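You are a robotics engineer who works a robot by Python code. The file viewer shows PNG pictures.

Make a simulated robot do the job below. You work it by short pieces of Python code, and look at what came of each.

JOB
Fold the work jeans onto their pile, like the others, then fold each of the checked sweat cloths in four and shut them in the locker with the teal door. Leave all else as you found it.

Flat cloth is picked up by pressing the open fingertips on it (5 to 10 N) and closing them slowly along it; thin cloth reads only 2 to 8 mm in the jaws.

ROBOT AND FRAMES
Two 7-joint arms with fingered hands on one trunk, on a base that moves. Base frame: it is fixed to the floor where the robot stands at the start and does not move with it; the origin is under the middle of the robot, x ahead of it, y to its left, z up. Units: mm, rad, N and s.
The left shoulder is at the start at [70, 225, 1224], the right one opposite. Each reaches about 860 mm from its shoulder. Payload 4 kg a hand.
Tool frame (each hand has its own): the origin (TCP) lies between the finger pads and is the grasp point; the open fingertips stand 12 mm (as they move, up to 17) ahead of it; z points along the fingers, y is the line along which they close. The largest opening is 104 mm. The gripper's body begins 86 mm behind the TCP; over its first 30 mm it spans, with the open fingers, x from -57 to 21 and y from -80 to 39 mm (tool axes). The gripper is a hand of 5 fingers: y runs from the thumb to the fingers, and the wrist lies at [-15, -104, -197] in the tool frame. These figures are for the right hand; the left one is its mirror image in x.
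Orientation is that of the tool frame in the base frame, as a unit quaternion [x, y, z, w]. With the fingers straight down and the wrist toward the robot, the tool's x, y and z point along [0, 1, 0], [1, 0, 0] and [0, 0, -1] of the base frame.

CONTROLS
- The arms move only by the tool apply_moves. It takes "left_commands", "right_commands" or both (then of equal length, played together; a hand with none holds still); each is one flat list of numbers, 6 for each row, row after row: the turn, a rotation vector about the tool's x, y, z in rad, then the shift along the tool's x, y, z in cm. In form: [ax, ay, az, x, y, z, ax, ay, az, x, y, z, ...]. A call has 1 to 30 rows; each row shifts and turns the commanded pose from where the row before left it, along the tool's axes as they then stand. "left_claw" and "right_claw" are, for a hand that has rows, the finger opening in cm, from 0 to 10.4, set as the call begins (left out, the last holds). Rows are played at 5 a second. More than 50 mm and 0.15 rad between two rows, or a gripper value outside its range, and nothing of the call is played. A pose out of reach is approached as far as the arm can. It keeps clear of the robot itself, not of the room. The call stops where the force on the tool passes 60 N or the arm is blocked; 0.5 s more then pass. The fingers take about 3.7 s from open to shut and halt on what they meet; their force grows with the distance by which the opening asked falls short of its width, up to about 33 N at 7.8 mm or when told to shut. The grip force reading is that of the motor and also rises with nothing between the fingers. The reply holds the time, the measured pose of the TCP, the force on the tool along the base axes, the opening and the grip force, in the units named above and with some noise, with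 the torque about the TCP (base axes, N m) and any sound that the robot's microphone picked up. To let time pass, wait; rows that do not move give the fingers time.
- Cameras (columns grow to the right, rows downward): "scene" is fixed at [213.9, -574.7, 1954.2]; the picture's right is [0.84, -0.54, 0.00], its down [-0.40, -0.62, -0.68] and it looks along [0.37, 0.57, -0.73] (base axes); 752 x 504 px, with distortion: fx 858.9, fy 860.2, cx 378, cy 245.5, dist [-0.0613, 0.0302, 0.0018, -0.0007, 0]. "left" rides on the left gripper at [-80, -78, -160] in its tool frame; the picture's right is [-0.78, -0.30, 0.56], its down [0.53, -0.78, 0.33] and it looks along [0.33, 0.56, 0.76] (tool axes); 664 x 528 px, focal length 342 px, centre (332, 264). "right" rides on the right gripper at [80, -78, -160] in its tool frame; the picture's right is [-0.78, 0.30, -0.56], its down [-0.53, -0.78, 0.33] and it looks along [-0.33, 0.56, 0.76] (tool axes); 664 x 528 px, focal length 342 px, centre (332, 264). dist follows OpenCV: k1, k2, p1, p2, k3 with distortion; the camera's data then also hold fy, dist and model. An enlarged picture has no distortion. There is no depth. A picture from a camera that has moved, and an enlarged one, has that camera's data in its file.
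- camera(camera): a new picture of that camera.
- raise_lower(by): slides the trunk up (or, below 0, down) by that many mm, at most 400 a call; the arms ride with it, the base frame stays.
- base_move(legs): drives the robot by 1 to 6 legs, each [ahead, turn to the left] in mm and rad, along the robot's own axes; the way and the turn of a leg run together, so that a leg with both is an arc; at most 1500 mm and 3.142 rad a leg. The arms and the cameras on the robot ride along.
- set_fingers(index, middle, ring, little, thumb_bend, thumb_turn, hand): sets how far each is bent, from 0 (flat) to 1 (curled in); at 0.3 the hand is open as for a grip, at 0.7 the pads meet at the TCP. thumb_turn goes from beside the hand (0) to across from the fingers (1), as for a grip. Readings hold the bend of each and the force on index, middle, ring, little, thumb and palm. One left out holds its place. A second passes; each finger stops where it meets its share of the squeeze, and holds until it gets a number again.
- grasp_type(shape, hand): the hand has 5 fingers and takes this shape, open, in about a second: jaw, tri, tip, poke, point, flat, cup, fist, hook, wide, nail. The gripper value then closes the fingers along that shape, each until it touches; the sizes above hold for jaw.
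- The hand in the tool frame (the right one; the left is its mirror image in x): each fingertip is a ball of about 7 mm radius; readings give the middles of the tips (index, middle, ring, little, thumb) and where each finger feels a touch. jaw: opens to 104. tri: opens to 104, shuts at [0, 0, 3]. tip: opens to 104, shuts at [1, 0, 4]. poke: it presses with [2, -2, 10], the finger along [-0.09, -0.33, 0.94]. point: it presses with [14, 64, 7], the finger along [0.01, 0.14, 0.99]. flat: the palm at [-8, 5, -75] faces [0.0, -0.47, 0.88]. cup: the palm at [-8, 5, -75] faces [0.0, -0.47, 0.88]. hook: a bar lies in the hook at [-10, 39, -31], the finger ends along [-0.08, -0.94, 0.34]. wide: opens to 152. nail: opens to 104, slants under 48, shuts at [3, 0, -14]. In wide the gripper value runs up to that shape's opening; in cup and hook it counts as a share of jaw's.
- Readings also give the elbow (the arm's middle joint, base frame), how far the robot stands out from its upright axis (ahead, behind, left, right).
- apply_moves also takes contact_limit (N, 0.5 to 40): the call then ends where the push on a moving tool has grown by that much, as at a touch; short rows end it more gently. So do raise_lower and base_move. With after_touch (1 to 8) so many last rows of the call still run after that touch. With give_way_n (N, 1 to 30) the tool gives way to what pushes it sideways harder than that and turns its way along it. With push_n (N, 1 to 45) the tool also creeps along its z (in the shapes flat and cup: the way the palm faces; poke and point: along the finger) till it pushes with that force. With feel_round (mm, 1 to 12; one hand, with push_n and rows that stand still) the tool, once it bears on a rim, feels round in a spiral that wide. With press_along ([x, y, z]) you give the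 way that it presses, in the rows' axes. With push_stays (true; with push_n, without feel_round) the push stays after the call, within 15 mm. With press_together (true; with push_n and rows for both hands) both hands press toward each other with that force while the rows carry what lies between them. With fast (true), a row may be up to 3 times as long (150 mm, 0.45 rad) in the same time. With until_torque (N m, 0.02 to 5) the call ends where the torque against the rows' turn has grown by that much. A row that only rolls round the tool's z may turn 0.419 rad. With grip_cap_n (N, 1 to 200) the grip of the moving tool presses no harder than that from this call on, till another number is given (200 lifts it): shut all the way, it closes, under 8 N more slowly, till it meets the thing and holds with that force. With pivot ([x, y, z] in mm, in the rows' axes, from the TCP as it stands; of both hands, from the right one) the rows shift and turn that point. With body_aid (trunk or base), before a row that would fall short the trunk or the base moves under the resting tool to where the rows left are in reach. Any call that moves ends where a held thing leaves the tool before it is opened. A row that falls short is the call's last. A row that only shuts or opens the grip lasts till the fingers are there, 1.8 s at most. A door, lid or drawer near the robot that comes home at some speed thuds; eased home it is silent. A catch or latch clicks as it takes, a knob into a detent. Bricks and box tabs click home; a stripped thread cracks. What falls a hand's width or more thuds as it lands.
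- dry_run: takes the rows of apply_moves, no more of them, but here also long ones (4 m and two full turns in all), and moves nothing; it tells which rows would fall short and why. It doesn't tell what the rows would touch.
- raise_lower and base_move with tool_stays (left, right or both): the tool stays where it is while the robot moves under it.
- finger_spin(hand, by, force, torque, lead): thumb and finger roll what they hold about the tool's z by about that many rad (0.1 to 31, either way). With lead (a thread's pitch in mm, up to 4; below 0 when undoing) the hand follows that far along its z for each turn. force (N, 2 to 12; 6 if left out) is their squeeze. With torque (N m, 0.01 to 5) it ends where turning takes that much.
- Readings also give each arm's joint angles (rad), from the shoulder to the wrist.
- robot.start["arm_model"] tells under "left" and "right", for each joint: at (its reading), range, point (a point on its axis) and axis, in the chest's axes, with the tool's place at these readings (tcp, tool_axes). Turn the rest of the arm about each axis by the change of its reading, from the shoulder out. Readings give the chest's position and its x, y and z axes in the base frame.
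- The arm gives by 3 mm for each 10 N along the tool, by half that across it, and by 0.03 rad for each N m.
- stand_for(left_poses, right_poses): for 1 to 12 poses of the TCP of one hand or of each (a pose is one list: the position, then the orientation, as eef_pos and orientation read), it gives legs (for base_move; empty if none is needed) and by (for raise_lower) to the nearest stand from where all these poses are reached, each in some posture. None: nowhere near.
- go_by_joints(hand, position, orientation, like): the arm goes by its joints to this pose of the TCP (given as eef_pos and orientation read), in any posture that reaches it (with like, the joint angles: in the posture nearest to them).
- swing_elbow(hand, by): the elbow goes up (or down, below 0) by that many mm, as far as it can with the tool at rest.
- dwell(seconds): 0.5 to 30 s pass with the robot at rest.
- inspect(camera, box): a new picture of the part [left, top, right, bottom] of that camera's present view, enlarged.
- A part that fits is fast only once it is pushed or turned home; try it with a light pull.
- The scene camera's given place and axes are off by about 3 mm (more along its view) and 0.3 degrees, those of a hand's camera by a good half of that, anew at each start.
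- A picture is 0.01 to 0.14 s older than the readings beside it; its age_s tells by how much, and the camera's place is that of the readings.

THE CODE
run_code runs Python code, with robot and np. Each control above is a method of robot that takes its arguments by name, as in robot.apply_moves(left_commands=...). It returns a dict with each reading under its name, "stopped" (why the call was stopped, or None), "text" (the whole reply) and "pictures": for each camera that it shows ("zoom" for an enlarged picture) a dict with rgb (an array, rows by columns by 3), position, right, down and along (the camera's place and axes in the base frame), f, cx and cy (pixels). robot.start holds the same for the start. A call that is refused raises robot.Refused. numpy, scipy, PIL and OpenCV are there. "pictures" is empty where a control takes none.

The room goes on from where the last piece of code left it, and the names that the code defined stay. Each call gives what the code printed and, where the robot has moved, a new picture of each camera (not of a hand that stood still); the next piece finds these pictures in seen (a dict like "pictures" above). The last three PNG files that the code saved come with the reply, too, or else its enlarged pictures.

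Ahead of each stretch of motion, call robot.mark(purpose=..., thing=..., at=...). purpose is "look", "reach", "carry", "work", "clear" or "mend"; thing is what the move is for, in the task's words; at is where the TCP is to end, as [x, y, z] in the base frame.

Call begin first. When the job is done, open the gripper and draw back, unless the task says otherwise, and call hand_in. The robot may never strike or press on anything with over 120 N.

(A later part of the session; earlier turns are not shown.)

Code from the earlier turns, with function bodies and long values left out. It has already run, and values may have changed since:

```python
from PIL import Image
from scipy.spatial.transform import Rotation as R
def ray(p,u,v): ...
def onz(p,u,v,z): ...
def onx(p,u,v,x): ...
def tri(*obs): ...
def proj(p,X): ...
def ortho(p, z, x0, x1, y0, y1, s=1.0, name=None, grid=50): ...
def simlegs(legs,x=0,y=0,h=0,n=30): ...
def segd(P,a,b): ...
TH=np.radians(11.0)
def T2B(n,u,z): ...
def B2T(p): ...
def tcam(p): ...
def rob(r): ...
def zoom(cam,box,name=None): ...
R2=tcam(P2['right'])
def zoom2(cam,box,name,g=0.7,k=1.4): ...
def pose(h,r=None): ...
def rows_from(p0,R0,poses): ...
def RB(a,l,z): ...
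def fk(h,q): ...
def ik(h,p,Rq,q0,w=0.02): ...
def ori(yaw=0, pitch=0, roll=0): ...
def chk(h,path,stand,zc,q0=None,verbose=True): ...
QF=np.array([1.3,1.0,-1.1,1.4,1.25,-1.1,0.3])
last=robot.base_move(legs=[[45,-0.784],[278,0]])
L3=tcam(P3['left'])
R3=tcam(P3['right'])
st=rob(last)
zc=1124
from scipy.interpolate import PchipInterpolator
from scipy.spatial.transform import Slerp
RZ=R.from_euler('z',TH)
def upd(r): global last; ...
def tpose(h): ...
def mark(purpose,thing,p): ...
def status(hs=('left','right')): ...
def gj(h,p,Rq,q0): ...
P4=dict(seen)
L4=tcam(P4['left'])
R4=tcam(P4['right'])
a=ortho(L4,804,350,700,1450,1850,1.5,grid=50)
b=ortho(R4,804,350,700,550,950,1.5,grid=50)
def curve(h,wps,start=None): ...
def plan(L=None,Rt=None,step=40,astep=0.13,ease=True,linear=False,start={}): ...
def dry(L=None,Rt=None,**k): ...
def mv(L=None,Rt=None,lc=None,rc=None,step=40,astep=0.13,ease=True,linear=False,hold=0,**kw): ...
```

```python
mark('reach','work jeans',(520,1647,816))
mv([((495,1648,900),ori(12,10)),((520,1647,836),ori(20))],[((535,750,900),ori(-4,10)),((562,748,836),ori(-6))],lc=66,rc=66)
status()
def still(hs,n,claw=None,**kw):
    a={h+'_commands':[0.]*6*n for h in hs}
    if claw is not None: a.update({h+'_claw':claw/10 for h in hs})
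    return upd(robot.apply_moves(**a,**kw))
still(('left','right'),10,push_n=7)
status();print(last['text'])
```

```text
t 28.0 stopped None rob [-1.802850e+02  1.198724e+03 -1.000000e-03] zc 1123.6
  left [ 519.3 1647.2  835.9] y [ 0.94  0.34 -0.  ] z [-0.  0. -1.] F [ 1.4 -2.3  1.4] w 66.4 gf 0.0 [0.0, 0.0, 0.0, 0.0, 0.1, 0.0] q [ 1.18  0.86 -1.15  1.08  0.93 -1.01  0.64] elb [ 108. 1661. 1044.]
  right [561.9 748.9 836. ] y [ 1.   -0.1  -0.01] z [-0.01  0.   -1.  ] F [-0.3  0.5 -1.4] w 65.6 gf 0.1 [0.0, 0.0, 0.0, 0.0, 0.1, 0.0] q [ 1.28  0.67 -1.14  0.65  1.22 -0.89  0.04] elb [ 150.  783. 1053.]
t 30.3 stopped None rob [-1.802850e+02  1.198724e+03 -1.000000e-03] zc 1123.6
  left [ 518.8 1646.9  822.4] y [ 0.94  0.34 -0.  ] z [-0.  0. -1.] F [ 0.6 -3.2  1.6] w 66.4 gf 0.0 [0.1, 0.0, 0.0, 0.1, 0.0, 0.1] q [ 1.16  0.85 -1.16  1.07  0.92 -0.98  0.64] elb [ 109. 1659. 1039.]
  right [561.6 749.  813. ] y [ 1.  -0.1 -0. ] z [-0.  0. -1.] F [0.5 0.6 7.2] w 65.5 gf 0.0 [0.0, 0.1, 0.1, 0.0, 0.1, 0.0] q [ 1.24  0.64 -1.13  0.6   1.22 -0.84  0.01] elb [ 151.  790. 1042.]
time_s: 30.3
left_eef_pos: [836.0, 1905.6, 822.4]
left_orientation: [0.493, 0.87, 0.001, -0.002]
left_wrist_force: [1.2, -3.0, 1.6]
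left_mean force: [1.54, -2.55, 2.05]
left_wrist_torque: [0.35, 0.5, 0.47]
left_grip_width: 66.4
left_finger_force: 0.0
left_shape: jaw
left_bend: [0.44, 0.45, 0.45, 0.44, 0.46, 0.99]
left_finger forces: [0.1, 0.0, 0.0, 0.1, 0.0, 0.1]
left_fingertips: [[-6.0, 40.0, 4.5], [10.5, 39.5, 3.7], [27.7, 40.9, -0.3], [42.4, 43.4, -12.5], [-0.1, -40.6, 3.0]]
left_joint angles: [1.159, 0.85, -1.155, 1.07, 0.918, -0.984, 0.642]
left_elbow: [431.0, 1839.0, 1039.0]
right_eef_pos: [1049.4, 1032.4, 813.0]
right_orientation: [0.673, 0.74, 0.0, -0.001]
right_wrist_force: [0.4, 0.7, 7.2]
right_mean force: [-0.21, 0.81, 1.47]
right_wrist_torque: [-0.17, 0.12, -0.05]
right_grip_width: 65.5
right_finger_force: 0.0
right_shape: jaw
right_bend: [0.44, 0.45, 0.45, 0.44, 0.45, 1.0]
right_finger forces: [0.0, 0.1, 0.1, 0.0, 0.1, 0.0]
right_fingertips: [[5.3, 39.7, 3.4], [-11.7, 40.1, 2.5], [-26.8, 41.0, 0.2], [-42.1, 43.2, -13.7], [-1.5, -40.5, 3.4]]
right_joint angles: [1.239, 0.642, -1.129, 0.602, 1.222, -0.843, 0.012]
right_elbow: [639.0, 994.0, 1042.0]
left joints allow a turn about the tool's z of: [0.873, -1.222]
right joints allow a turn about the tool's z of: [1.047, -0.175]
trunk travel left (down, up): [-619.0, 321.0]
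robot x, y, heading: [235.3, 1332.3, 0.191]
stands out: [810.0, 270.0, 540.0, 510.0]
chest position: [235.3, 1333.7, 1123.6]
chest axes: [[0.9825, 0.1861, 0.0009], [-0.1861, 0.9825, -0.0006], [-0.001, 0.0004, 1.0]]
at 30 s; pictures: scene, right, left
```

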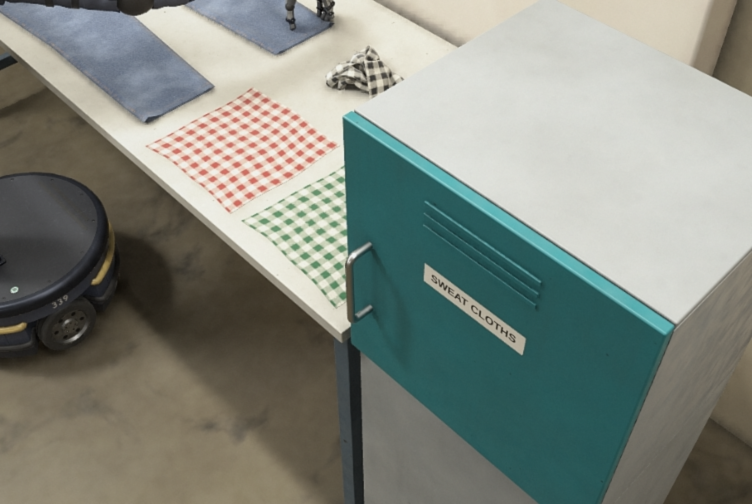

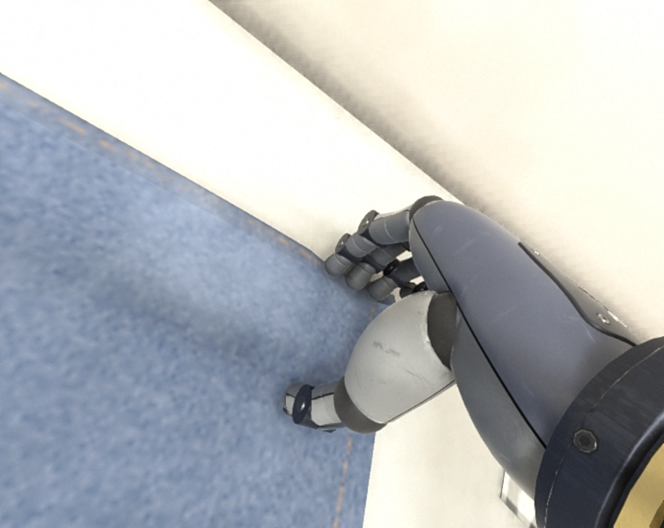

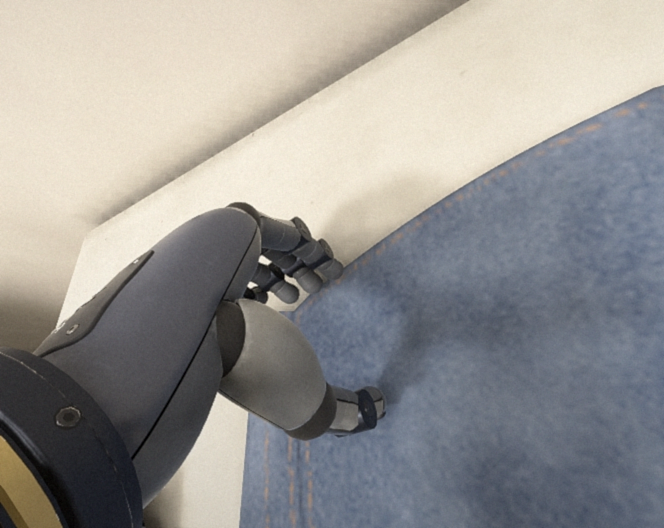

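```python
mv([((519,1647,816),ori(20))],[((562,749,813),ori(-6))],hold=5,push_n=7)
status()
still(('left','right'),16,claw=0,push_n=7)
status();print(last['left_fingertips'],last['right_fingertips'])
```

```text
t 31.8 stopped None rob [-1.802850e+02  1.198724e+03 -1.000000e-03] zc 1123.7
  left [ 519.2 1646.8  812.9] y [0.94 0.34 0.  ] z [ 0.01 -0.01 -1.  ] F [ 2.  -1.2  5.5] w 66.3 gf 0.1 [0.0, 0.1, 0.1, 0.0, 0.1, 0.0] q [ 1.14  0.84 -1.15  1.06  0.92 -0.96  0.64] elb [ 108. 1658. 1034.]
  right [561.7 749.3 813.4] y [ 0.99 -0.11  0.  ] z [ 0.  0. -1.] F [-0.1 -0.3  6.3] w 66.3 gf 0.0 [0.0, 0.0, 0.0, 0.0, 0.0, 0.1] q [ 1.24  0.64 -1.13  0.61  1.21 -0.84  0.03] elb [ 151.  790. 1042.]
t 38.2 stopped None rob [-1.802850e+02  1.198724e+03 -1.000000e-03] zc 1123.6
  left [ 518.7 1645.5  812.9] y [0.94 0.34 0.  ] z [ 0.01 -0.01 -1.  ] F [-0.2 -4.3  7.5] w 0.0 gf 33.0 [0.0, 0.0, 0.0, 0.0, 0.0, 0.0] q [ 1.14  0.84 -1.15  1.05  0.92 -0.96  0.64] elb [ 108. 1658. 1033.]
  right [561.4 750.  813. ] y [ 0.99 -0.11  0.  ] z [ 0.  0. -1.] F [-1.9  1.6  6.7] w 0.0 gf 33.0 [0.0, 0.0, 0.1, 0.0, 0.1, 0.1] q [ 1.24  0.64 -1.13  0.61  1.21 -0.84  0.03] elb [ 151.  790. 1042.]
[[-6.0, -2.4, 3.5], [10.9, -2.9, 1.7], [26.8, -0.1, 1.2], [42.8, 1.0, -12.3], [-0.3, -17.5, 1.9]] [[6.1, -1.9, 3.5], [-11.0, -3.0, 2.2], [-27.3, -1.0, 2.1], [-43.3, 1.8, -12.1], [2.0, -18.1, 2.1]]
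at 38 s; pictures: scene, right, left
```

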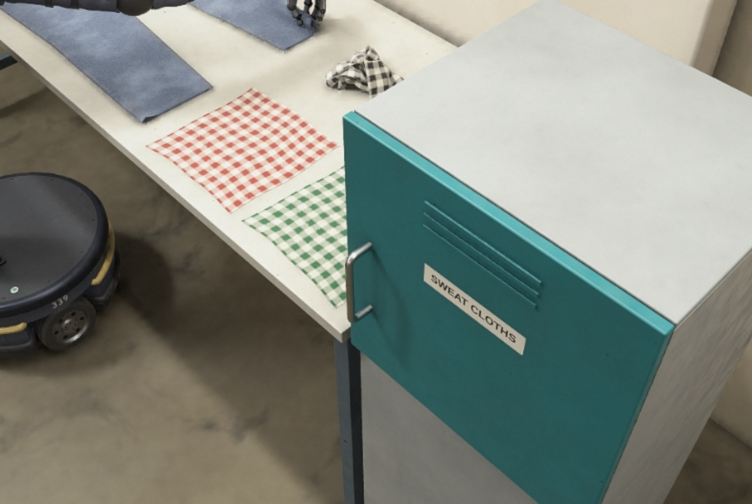

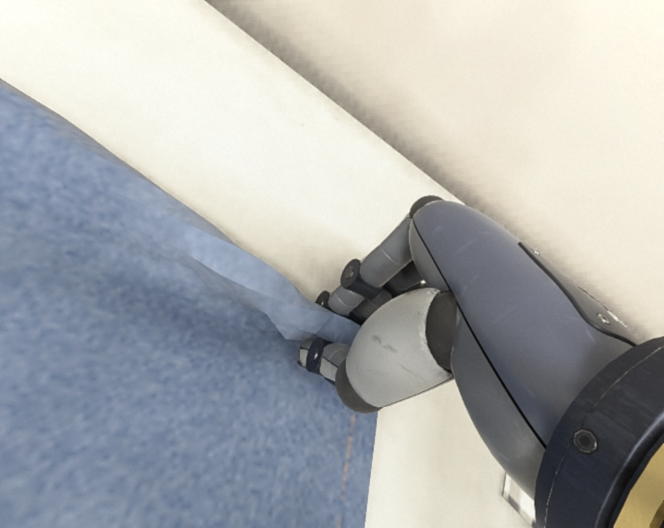

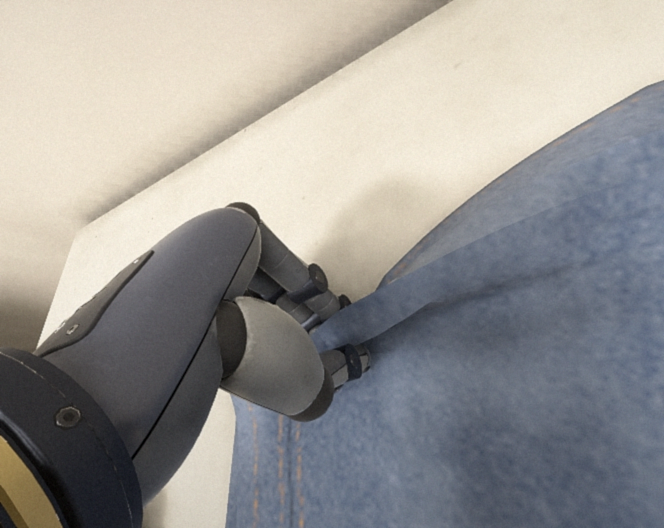

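```python
mark('work','work jeans',(343,1645,970))
mv([((508,1646,865),ori(17,2)),((455,1646,935),ori(12,8)),((360,1646,968),ori(4,14))],[((552,748,880),ori(-6,2)),((490,746,965),ori(-5,8)),((365,745,1012),ori(-3,14))],step=28)
status()
```

```text
t 41.3 stopped None rob [-1.802850e+02  1.198724e+03 -1.000000e-03] zc 1123.1
  left [ 362.7 1644.   963.1] y [0.97 0.07 0.23] z [ 0.23  0.02 -0.97] F [ 2.8 -7.3 -1.1] w 0.0 gf 32.6 [0.0, 0.0, 0.0, 0.0, 0.0, 0.0] q [ 1.05  1.54 -1.01  1.96  1.07 -0.85  0.67] elb [ -78. 1753. 1119.]
  right [ 366.6  746.8 1005.7] y [ 0.97 -0.05  0.24] z [ 0.23 -0.01 -0.97] F [ 0.7  4.5 -3.2] w 0.0 gf 32.6 [0.1, 0.0, 0.0, 0.1, 0.0, 0.1] q [ 1.2   1.51 -1.02  1.9   1.19 -0.95  0.54] elb [ -73.  646. 1119.]
at 41 s; pictures: scene, right, left
```

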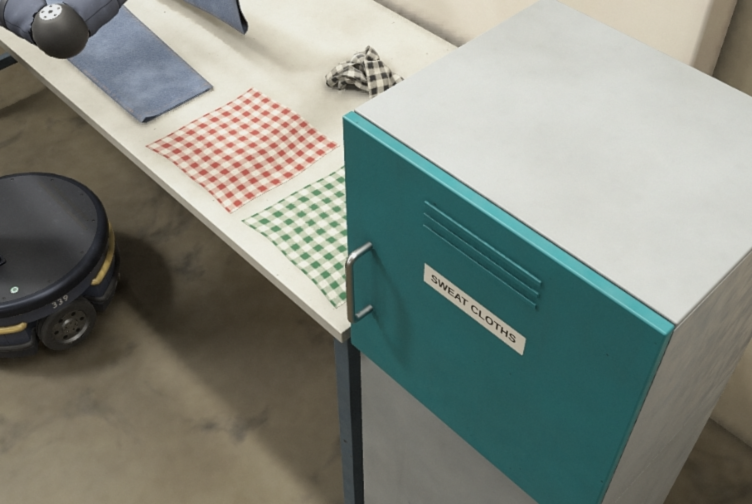

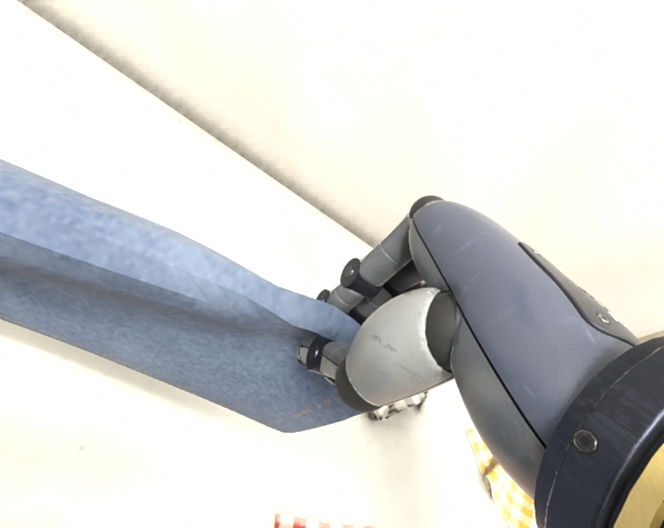

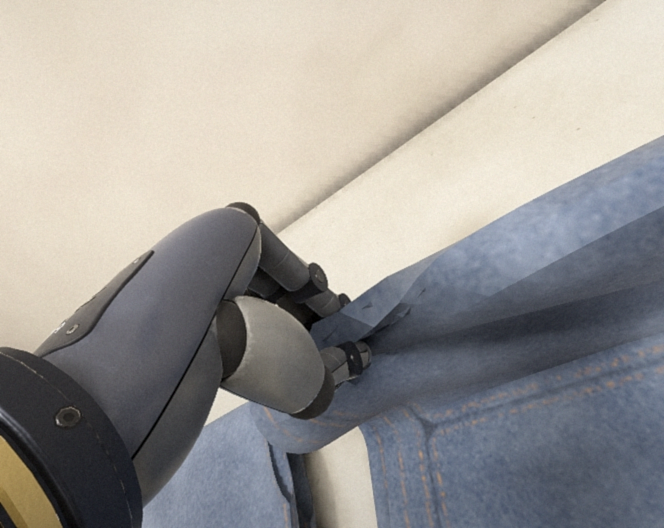

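```python
Lw=[((262,1645,940),ori(-2,20)),((195,1645,885),ori(-6,24)),((168,1645,850),ori(-8,26))]
Rw=[((262,747,945),ori(-2,20)),((180,747,880),ori(0,24)),((142,747,850),ori(0,26))]
dry(Lw,Rw,step=28)
mark('work','work jeans',(168,1645,850))
mv(Lw,Rw,step=28)
status()
```

```text
11 rows: ['every row is in reach']
t 45.7 stopped None rob [-1.801870e+02  1.198705e+03 -1.000000e-03] zc 1122.8
  left [ 168.3 1645.9  851.2] y [ 0.89 -0.13  0.45] z [ 0.44 -0.06 -0.89] F [ 2.7 -6.4 -1. ] w 0.0 gf 33.0 [0.0, 0.1, 0.0, 0.0, 0.1, 0.0] q [ 1.49  2.18 -2.08  2.24  0.44  0.01  0.78] elb [-283. 1704. 1128.]
  right [142.6 746.8 850.5] y [0.9  0.   0.44] z [ 0.44  0.   -0.9 ] F [ 1.1  4.5 -1.5] w 0.0 gf 33.1 [0.1, 0.1, 0.0, 0.0, 0.0, 0.0] q [ 1.57  2.31 -2.15  2.33  0.2  -0.11  1.  ] elb [-321.  719. 1111.]
at 46 s; pictures: scene, right, left
```

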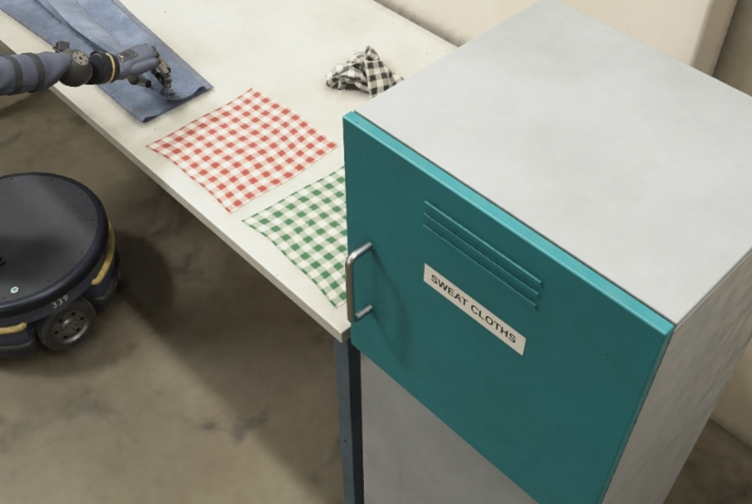

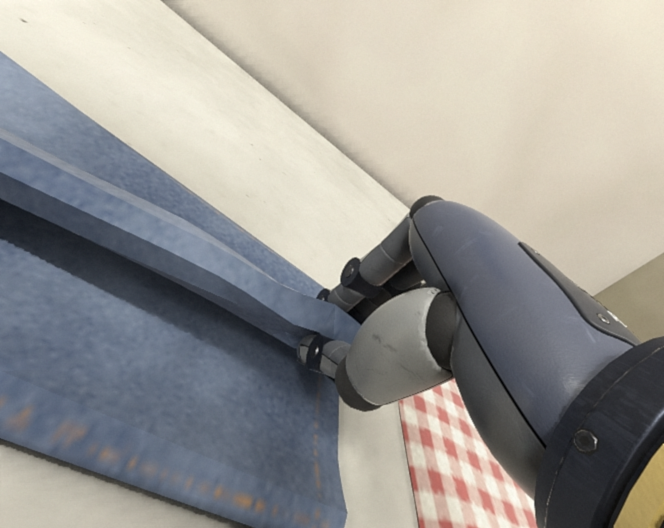

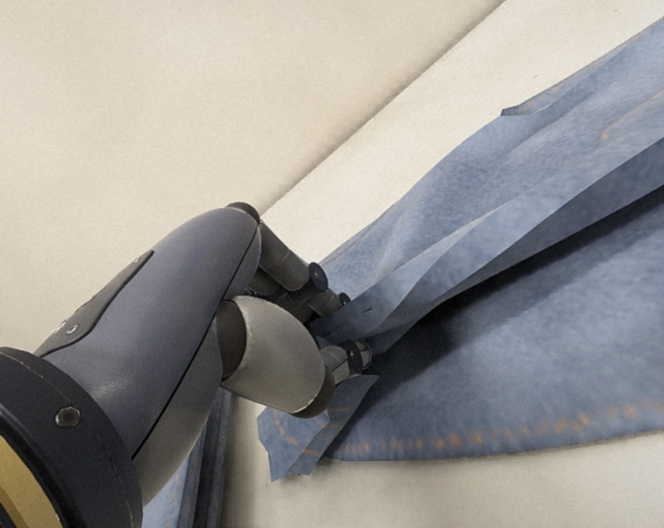

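```python
P5=dict(seen)
z=zoom('scene',[0,0,260,160],'a.png')
a=ortho(tcam(P5['left']),810,-30,450,1150,1850,1.2,grid=50)
b=ortho(tcam(P5['right']),810,-30,450,600,1300,1.2,grid=50)
Image.fromarray(a).save('b.png')
ortho(tcam(z),808,-30,450,600,1400,1.2,'c.png');
```

```text
at 46 s; pictures: a.png, b.png, c.png
```

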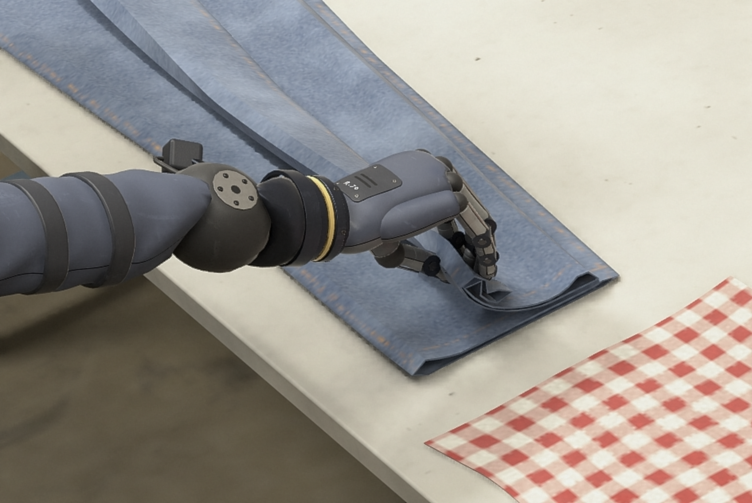

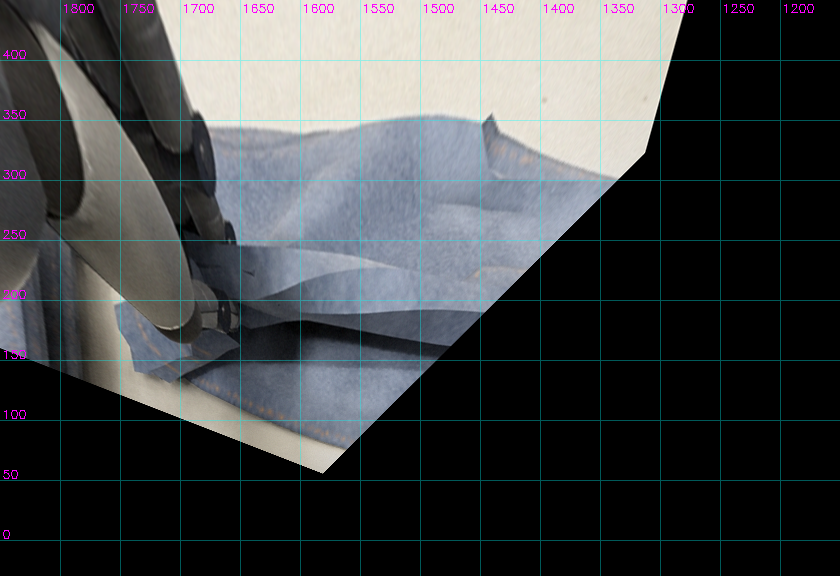

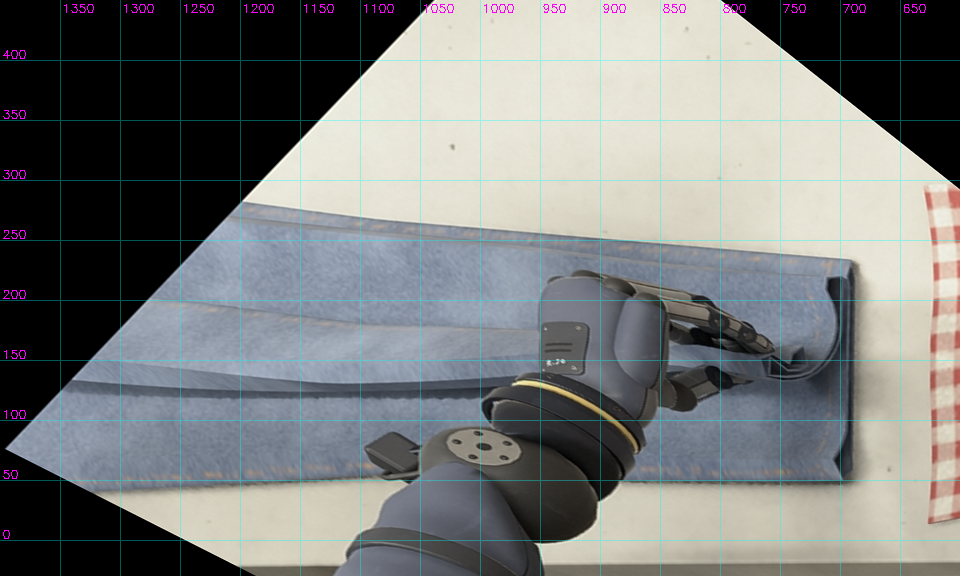

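```python
mark('clear','work jeans',(150,1645,900))
mv([((150,1645,848),ori(-6,18))],[((128,747,846),ori(0,18))],lc=48,rc=48,step=3,astep=0.02,ease=False)
mv([((150,1645,905),ori(0,5))],[((130,747,905),ori(0,5))],step=20)
status()
P6=dict(seen)
z=zoom('scene',[0,0,260,160],'a.png')
```

```text
t 49.3 stopped None rob [-1.802850e+02  1.198724e+03 -1.000000e-03] zc 1122.8
  left [ 149.6 1645.1  905.6] y [1.   0.   0.09] z [ 0.09 -0.   -1.  ] F [ 2.1 -2.5 -0.5] w 47.7 gf 0.0 [0.0, 0.0, 0.0, 0.0, 0.1, 0.0] q [ 0.6   2.26 -1.18  2.38  0.96 -0.21  0.87] elb [-211. 1691. 1288.]
  right [130.3 746.7 904.7] y [ 1.   -0.01  0.08] z [ 0.08 -0.   -1.  ] F [-1.2  1.1 -1.6] w 47.2 gf 0.0 [0.1, 0.0, 0.1, 0.0, 0.0, 0.0] q [ 0.55  2.32 -1.21  2.4   0.74 -0.12  1.08] elb [-215.  720. 1307.]
at 49 s; pictures: scene, right, left, a.png
```

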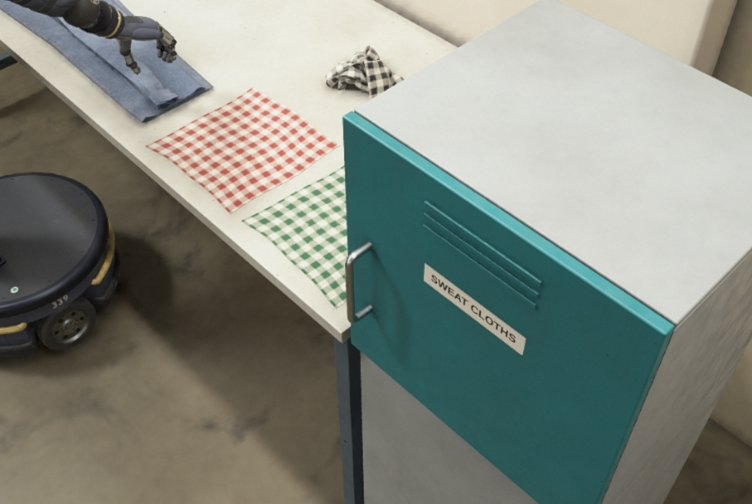

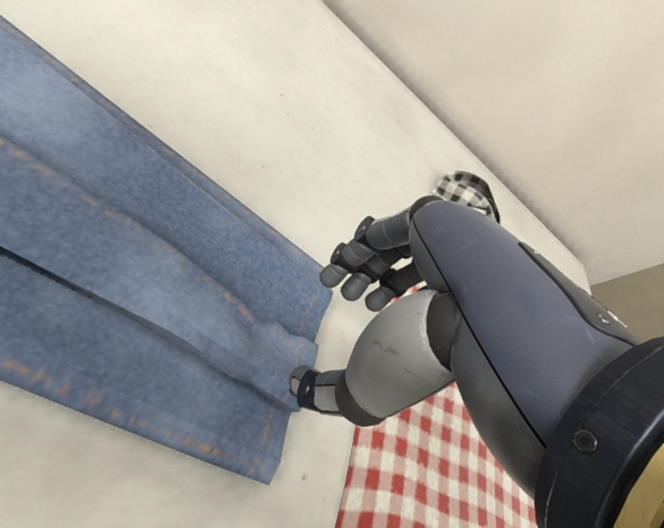

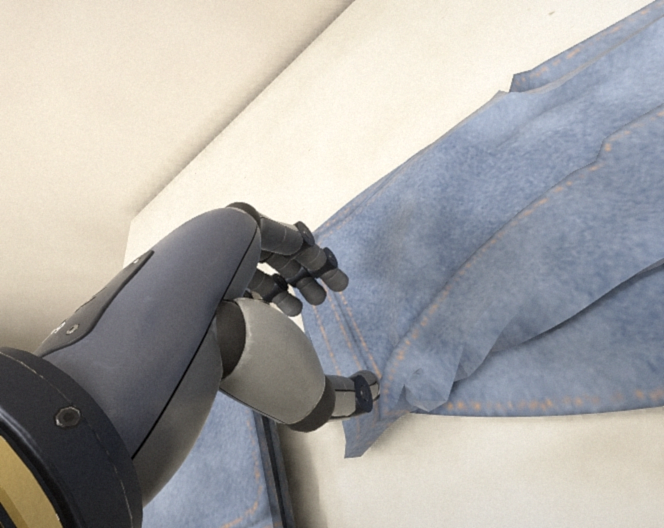

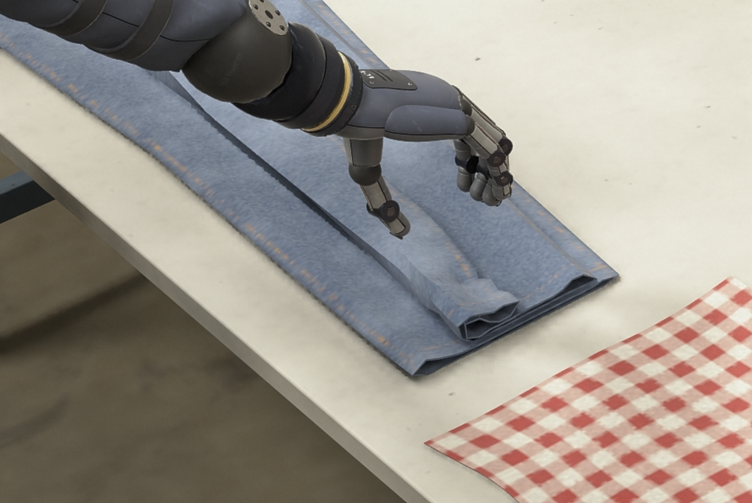

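```python
a=ortho(tcam(P6['left']),815,-30,420,1200,1850,1.5,'a.png',grid=50)
b=ortho(tcam(P6['right']),813,-30,420,600,1250,1.5,'b.png',grid=50)
ortho(tcam(z),812,-30,450,600,1400,1.2,'c.png');
```

```text
at 49 s; pictures: a.png, b.png, c.png
```

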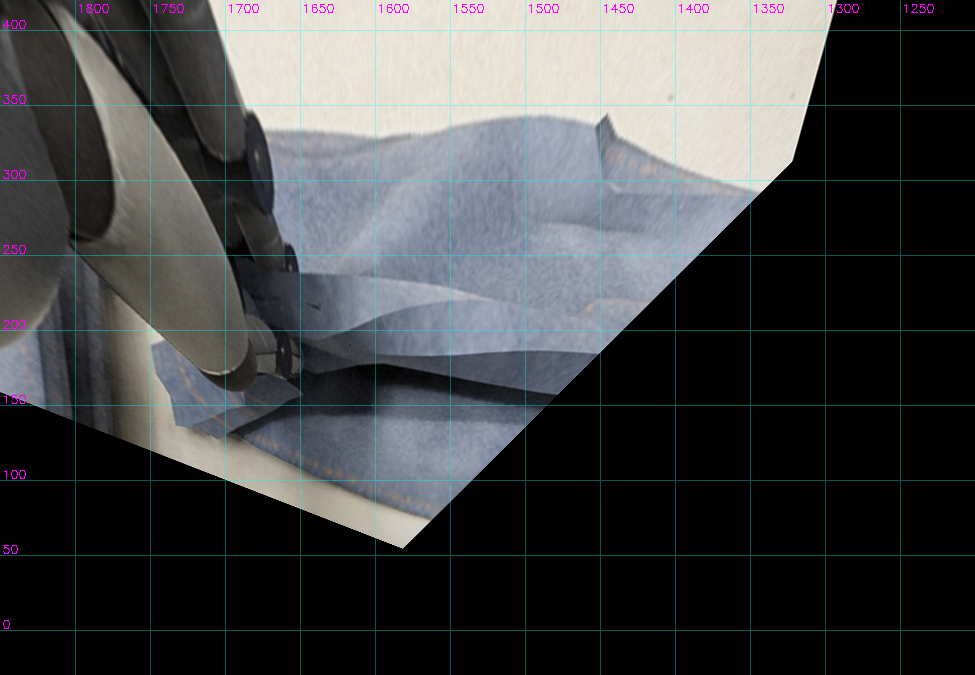

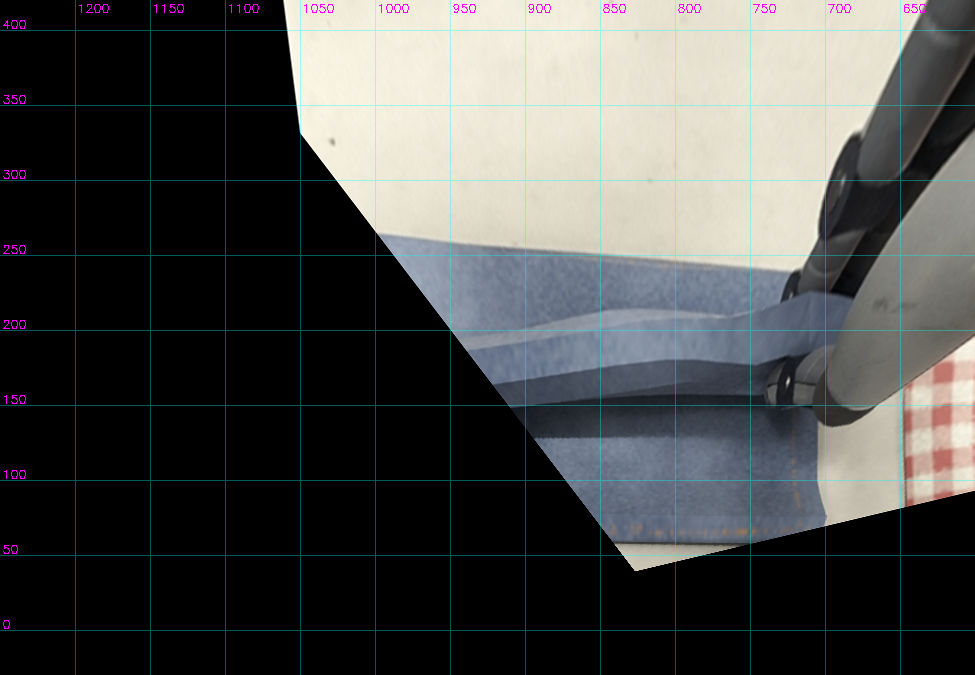

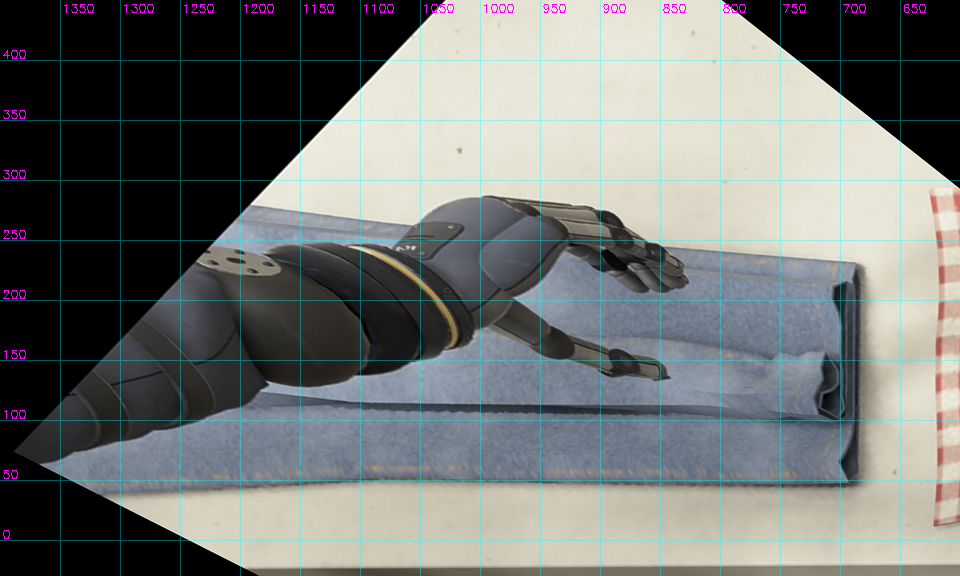

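```python
def cam(c): return tcam(robot.camera(camera=c)['pictures'][c])
def zc_(c,box,name=None): return tcam(zoom(c,box,name))
L6=cam('left');R6=cam('right')
a=ortho(L6,815,-30,420,1200,1850,1.5,'a.png',grid=50)
b=ortho(R6,813,-30,420,600,1250,1.5,'b.png',grid=50)
zoom('left',[300,60,664,480],'c.png');
```

```text
at 49 s; pictures: a.png, b.png, c.png
```

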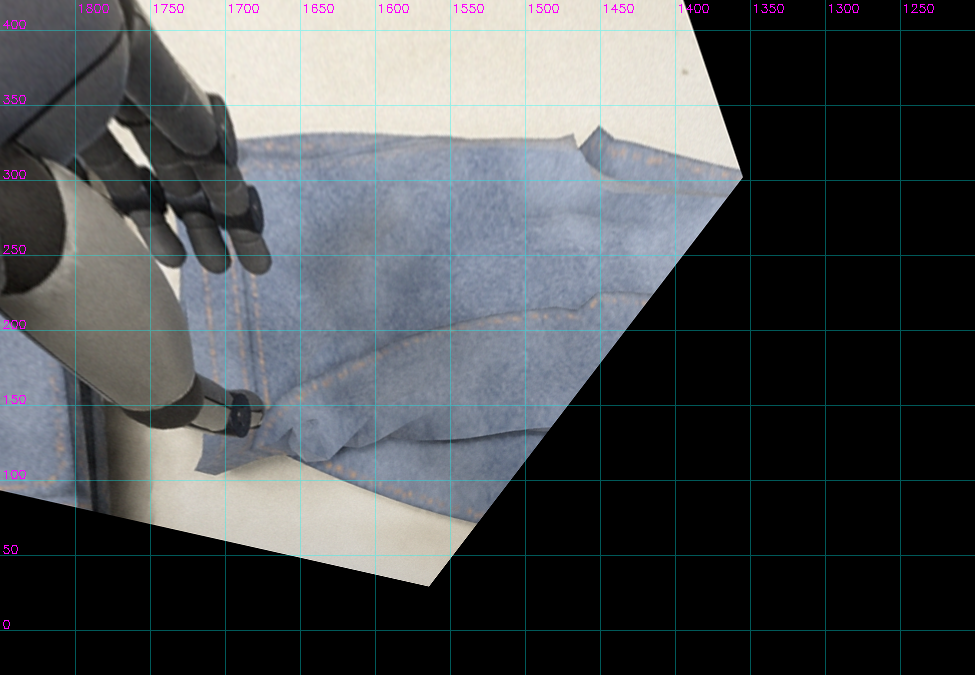

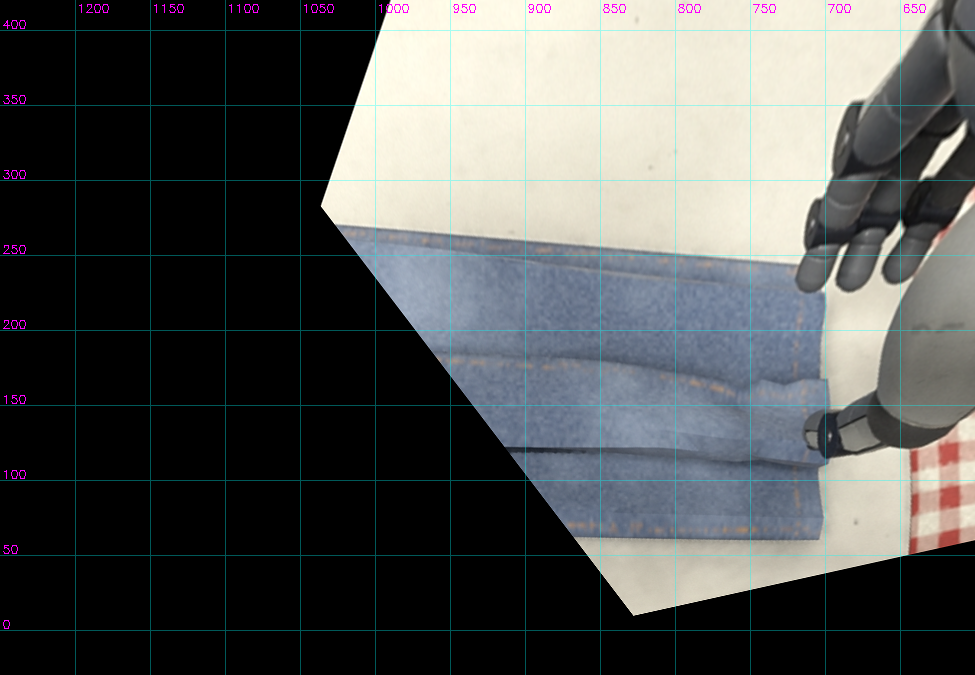

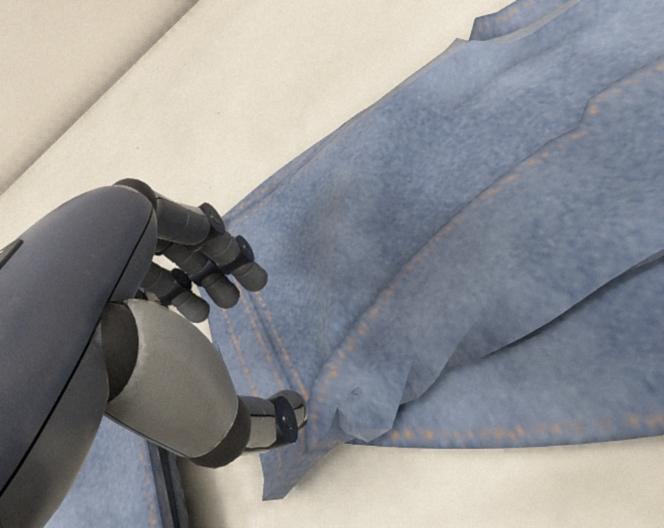

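```python
mark('mend','work jeans',(200,1440,828))
upd(robot.base_move(legs=[[-200,0]],tool_stays='both'))
status()
mv([((185,1500,880),ori(0)),((198,1435,845),ori(0)),((198,1435,830),ori(0))],[((140,750,880),ori(0)),((146,752,845),ori(0)),((146,752,830),ori(0))],lc=26,rc=26,step=30,hold=3)
status();print(last['left_mean force'],last['right_mean force'])
```

```text
t 53.8 stopped None rob [-3.837060e+02  1.199859e+03 -2.000000e-03] zc 1123.9
  left [ 149.3 1646.8  905.3] y [1.   0.   0.09] z [ 0.09 -0.   -1.  ] F [ 0.8 -0.3 -2. ] w 47.7 gf 0.1 [0.0, 0.0, 0.0, 0.0, 0.1, 0.1] q [ 0.42  1.44 -0.43  1.87  1.16 -0.92  0.46] elb [-270. 1752. 1085.]
  right [131.8 748.3 905. ] y [ 1.   -0.    0.09] z [ 0.09 -0.   -1.  ] F [-1.1  0.3 -0.4] w 47.2 gf 0.1 [0.0, 0.0, 0.0, 0.1, 0.1, 0.0] q [-0.35  2.15 -0.21  1.92  1.21 -0.22  0.95] elb [-231.  697. 1285.]
t 56.5 stopped None rob [-3.83608e+02  1.19984e+03 -2.00000e-03] zc 1124.6
  left [ 197.9 1434.9  829.2] y [ 1. -0.  0.] z [ 0.  0. -1.] F [ 0.6 -2.2  0.2] w 24.2 gf 0.0 [0.0, 0.0, 0.1, 0.0, 0.0, 0.0] q [ 0.71  0.77 -0.74  1.87  0.6  -1.38  0.74] elb [-135. 1645.  948.]
  right [146.3 751.1 829.8] y [ 1. -0.  0.] z [ 0. -0. -1.] F [-1.4  1.4  0. ] w 22.8 gf 0.0 [0.0, 0.1, 0.0, 0.0, 0.0, 0.0] q [-0.73  2.09  0.06  1.78  1.13 -0.26  0.99] elb [-185.  690. 1235.]
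[1.19, -2.05, 0.24] [-1.27, 1.1, -0.2]
at 57 s; pictures: scene, right, left
```

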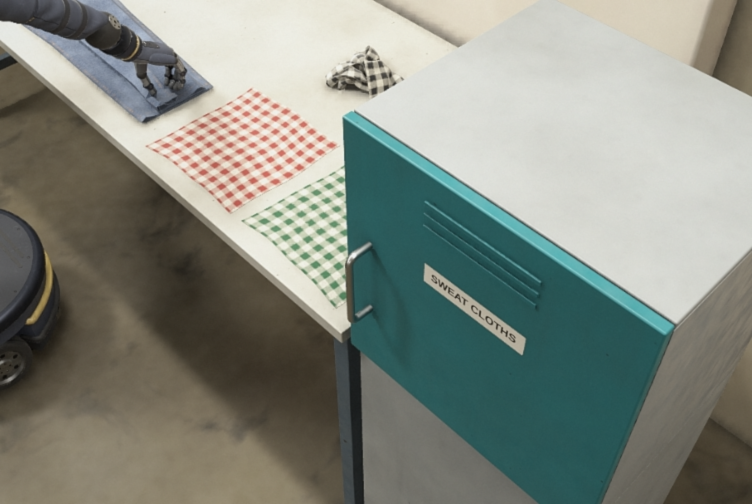

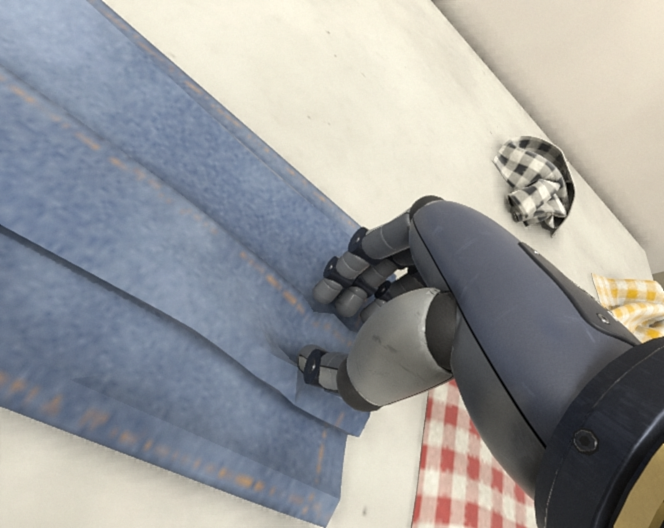

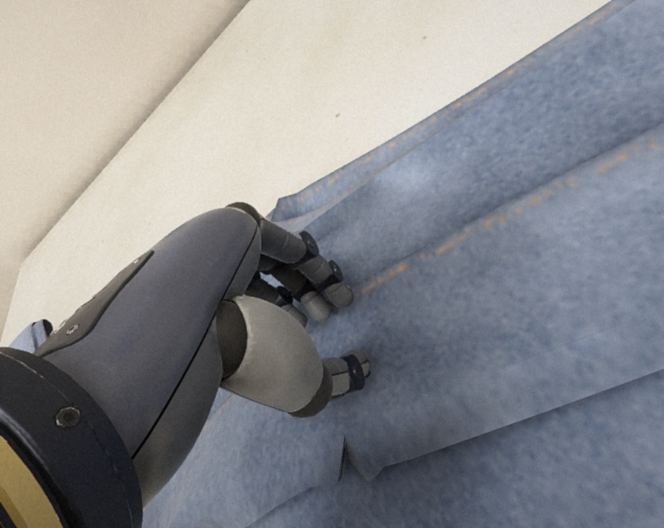

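```python
mv([((199,1435,824),ori(0))],[((146,751,824),ori(0))],hold=2)
print(last['left_mean force'],last['right_mean force'])
still(('left','right'),8,claw=0)
status()
zoom('left',[250,220,450,400],'a.png');zoom('right',[220,230,420,410],'b.png');zoom('scene',[100,40,230,130],'c.png');
```

```text
[0.48, -1.61, 0.97] [-0.33, 0.88, -0.82]
t 60.5 stopped None rob [-3.83608e+02  1.19984e+03 -2.00000e-03] zc 1124.6
  left [ 198.8 1434.8  824.8] y [ 1.   -0.   -0.01] z [-0.01  0.   -1.  ] F [ 0.6 -1.4  0.6] w 0.0 gf 32.9 [0.0, 0.0, 0.1, 0.0, 0.1, 0.0] q [ 0.71  0.77 -0.74  1.85  0.61 -1.37  0.74] elb [-135. 1644.  947.]
  right [145.8 751.9 823.8] y [ 1.    0.01 -0.  ] z [-0.  0. -1.] F [ 0.7  0.4 -0.7] w 0.0 gf 33.0 [0.0, 0.1, 0.1, 0.0, 0.0, 0.0] q [-0.75  2.1   0.06  1.77  1.14 -0.23  0.98] elb [-180.  691. 1234.]
at 62 s; pictures: scene, right, left, a.png, b.png, c.png
```

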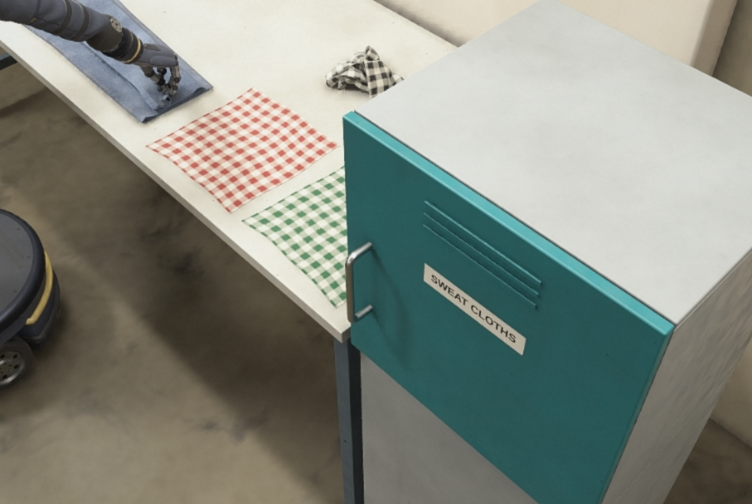

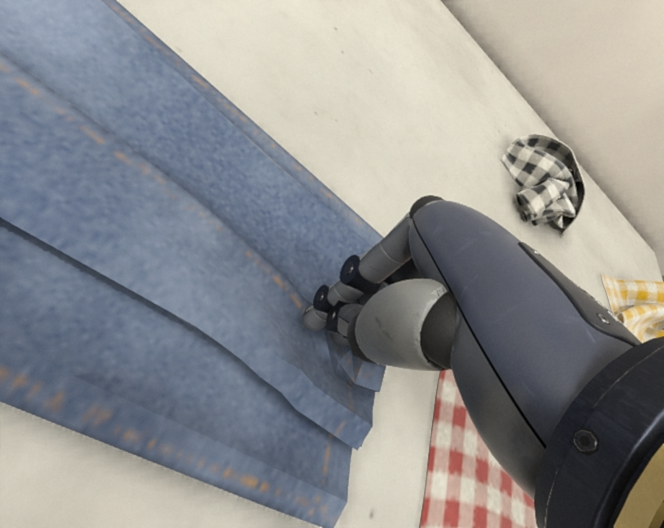

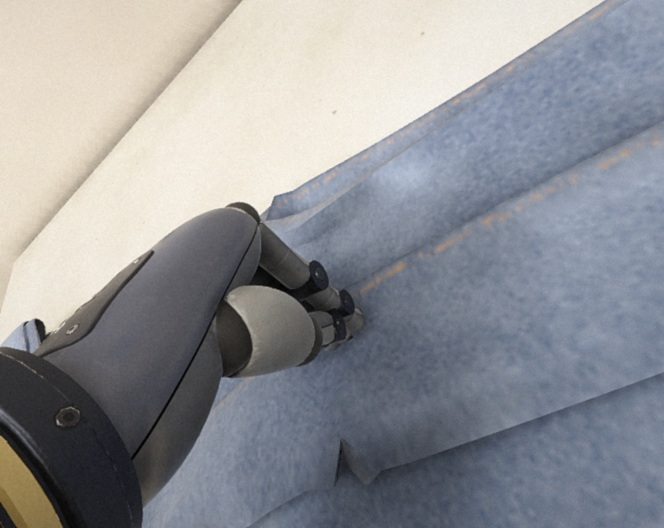

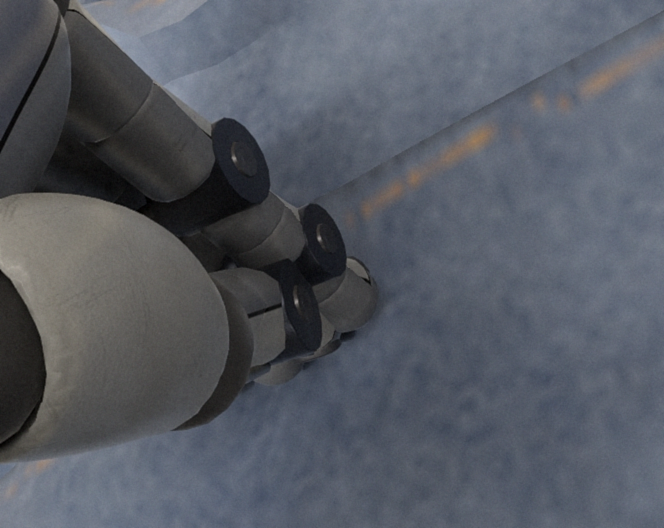

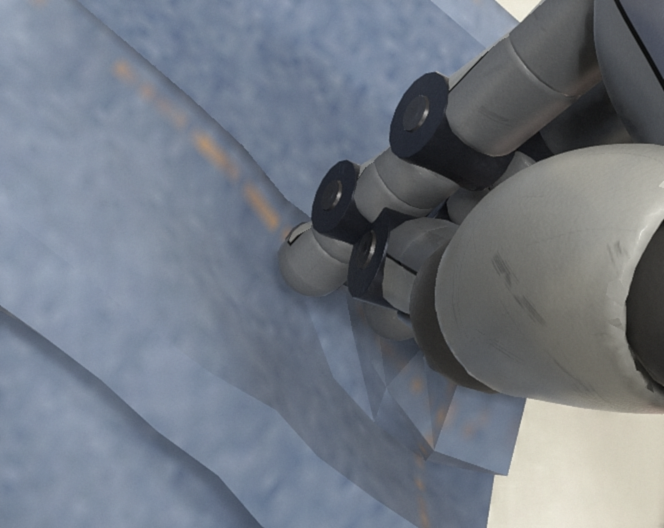

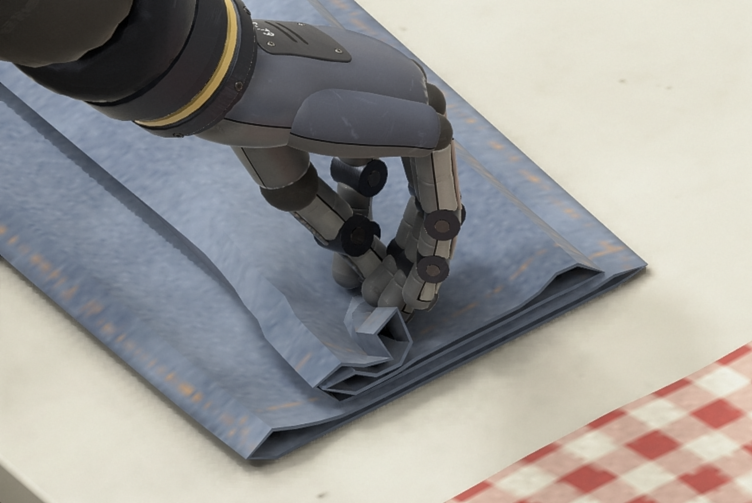

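```python
mark('mend','work jeans',(190,1425,817))
mv([((195,1432,842),ori(0)),((190,1425,842),ori(0))],[((150,765,842),ori(0)),((150,795,842),ori(0))],lc=36,rc=29,step=8,ease=False)
mv([((190,1425,820),ori(0))],[((150,795,820),ori(0))],step=8,hold=7,push_n=5)
status()
a=zoom('left',[250,220,450,400]);b=zoom('right',[220,230,420,410])
Image.fromarray(np.hstack([a['rgb'],b['rgb']])).save('a.png')
```

```text
t 66.1 stopped None rob [-3.83608e+02  1.19984e+03 -2.00000e-03] zc 1124.7
  left [ 189.8 1425.1  819.3] y [1.   0.   0.01] z [ 0.01  0.   -1.  ] F [ 2.  -1.   4.6] w 35.4 gf 0.0 [0.0, 0.0, 0.1, 0.0, 0.0, 0.0] q [ 0.68  0.76 -0.75  1.89  0.56 -1.38  0.78] elb [-138. 1642.  941.]
  right [150.7 794.6 818.1] y [ 1. -0. -0.] z [-0. -0. -1.] F [-0.  -1.2  6. ] w 27.7 gf 0.1 [0.0, 0.0, 0.1, 0.1, 0.0, 0.1] q [-0.87  2.08  0.26  1.83  0.95 -0.39  1.17] elb [-171.  689. 1216.]
at 66 s; pictures: scene, right, left, a.png
```

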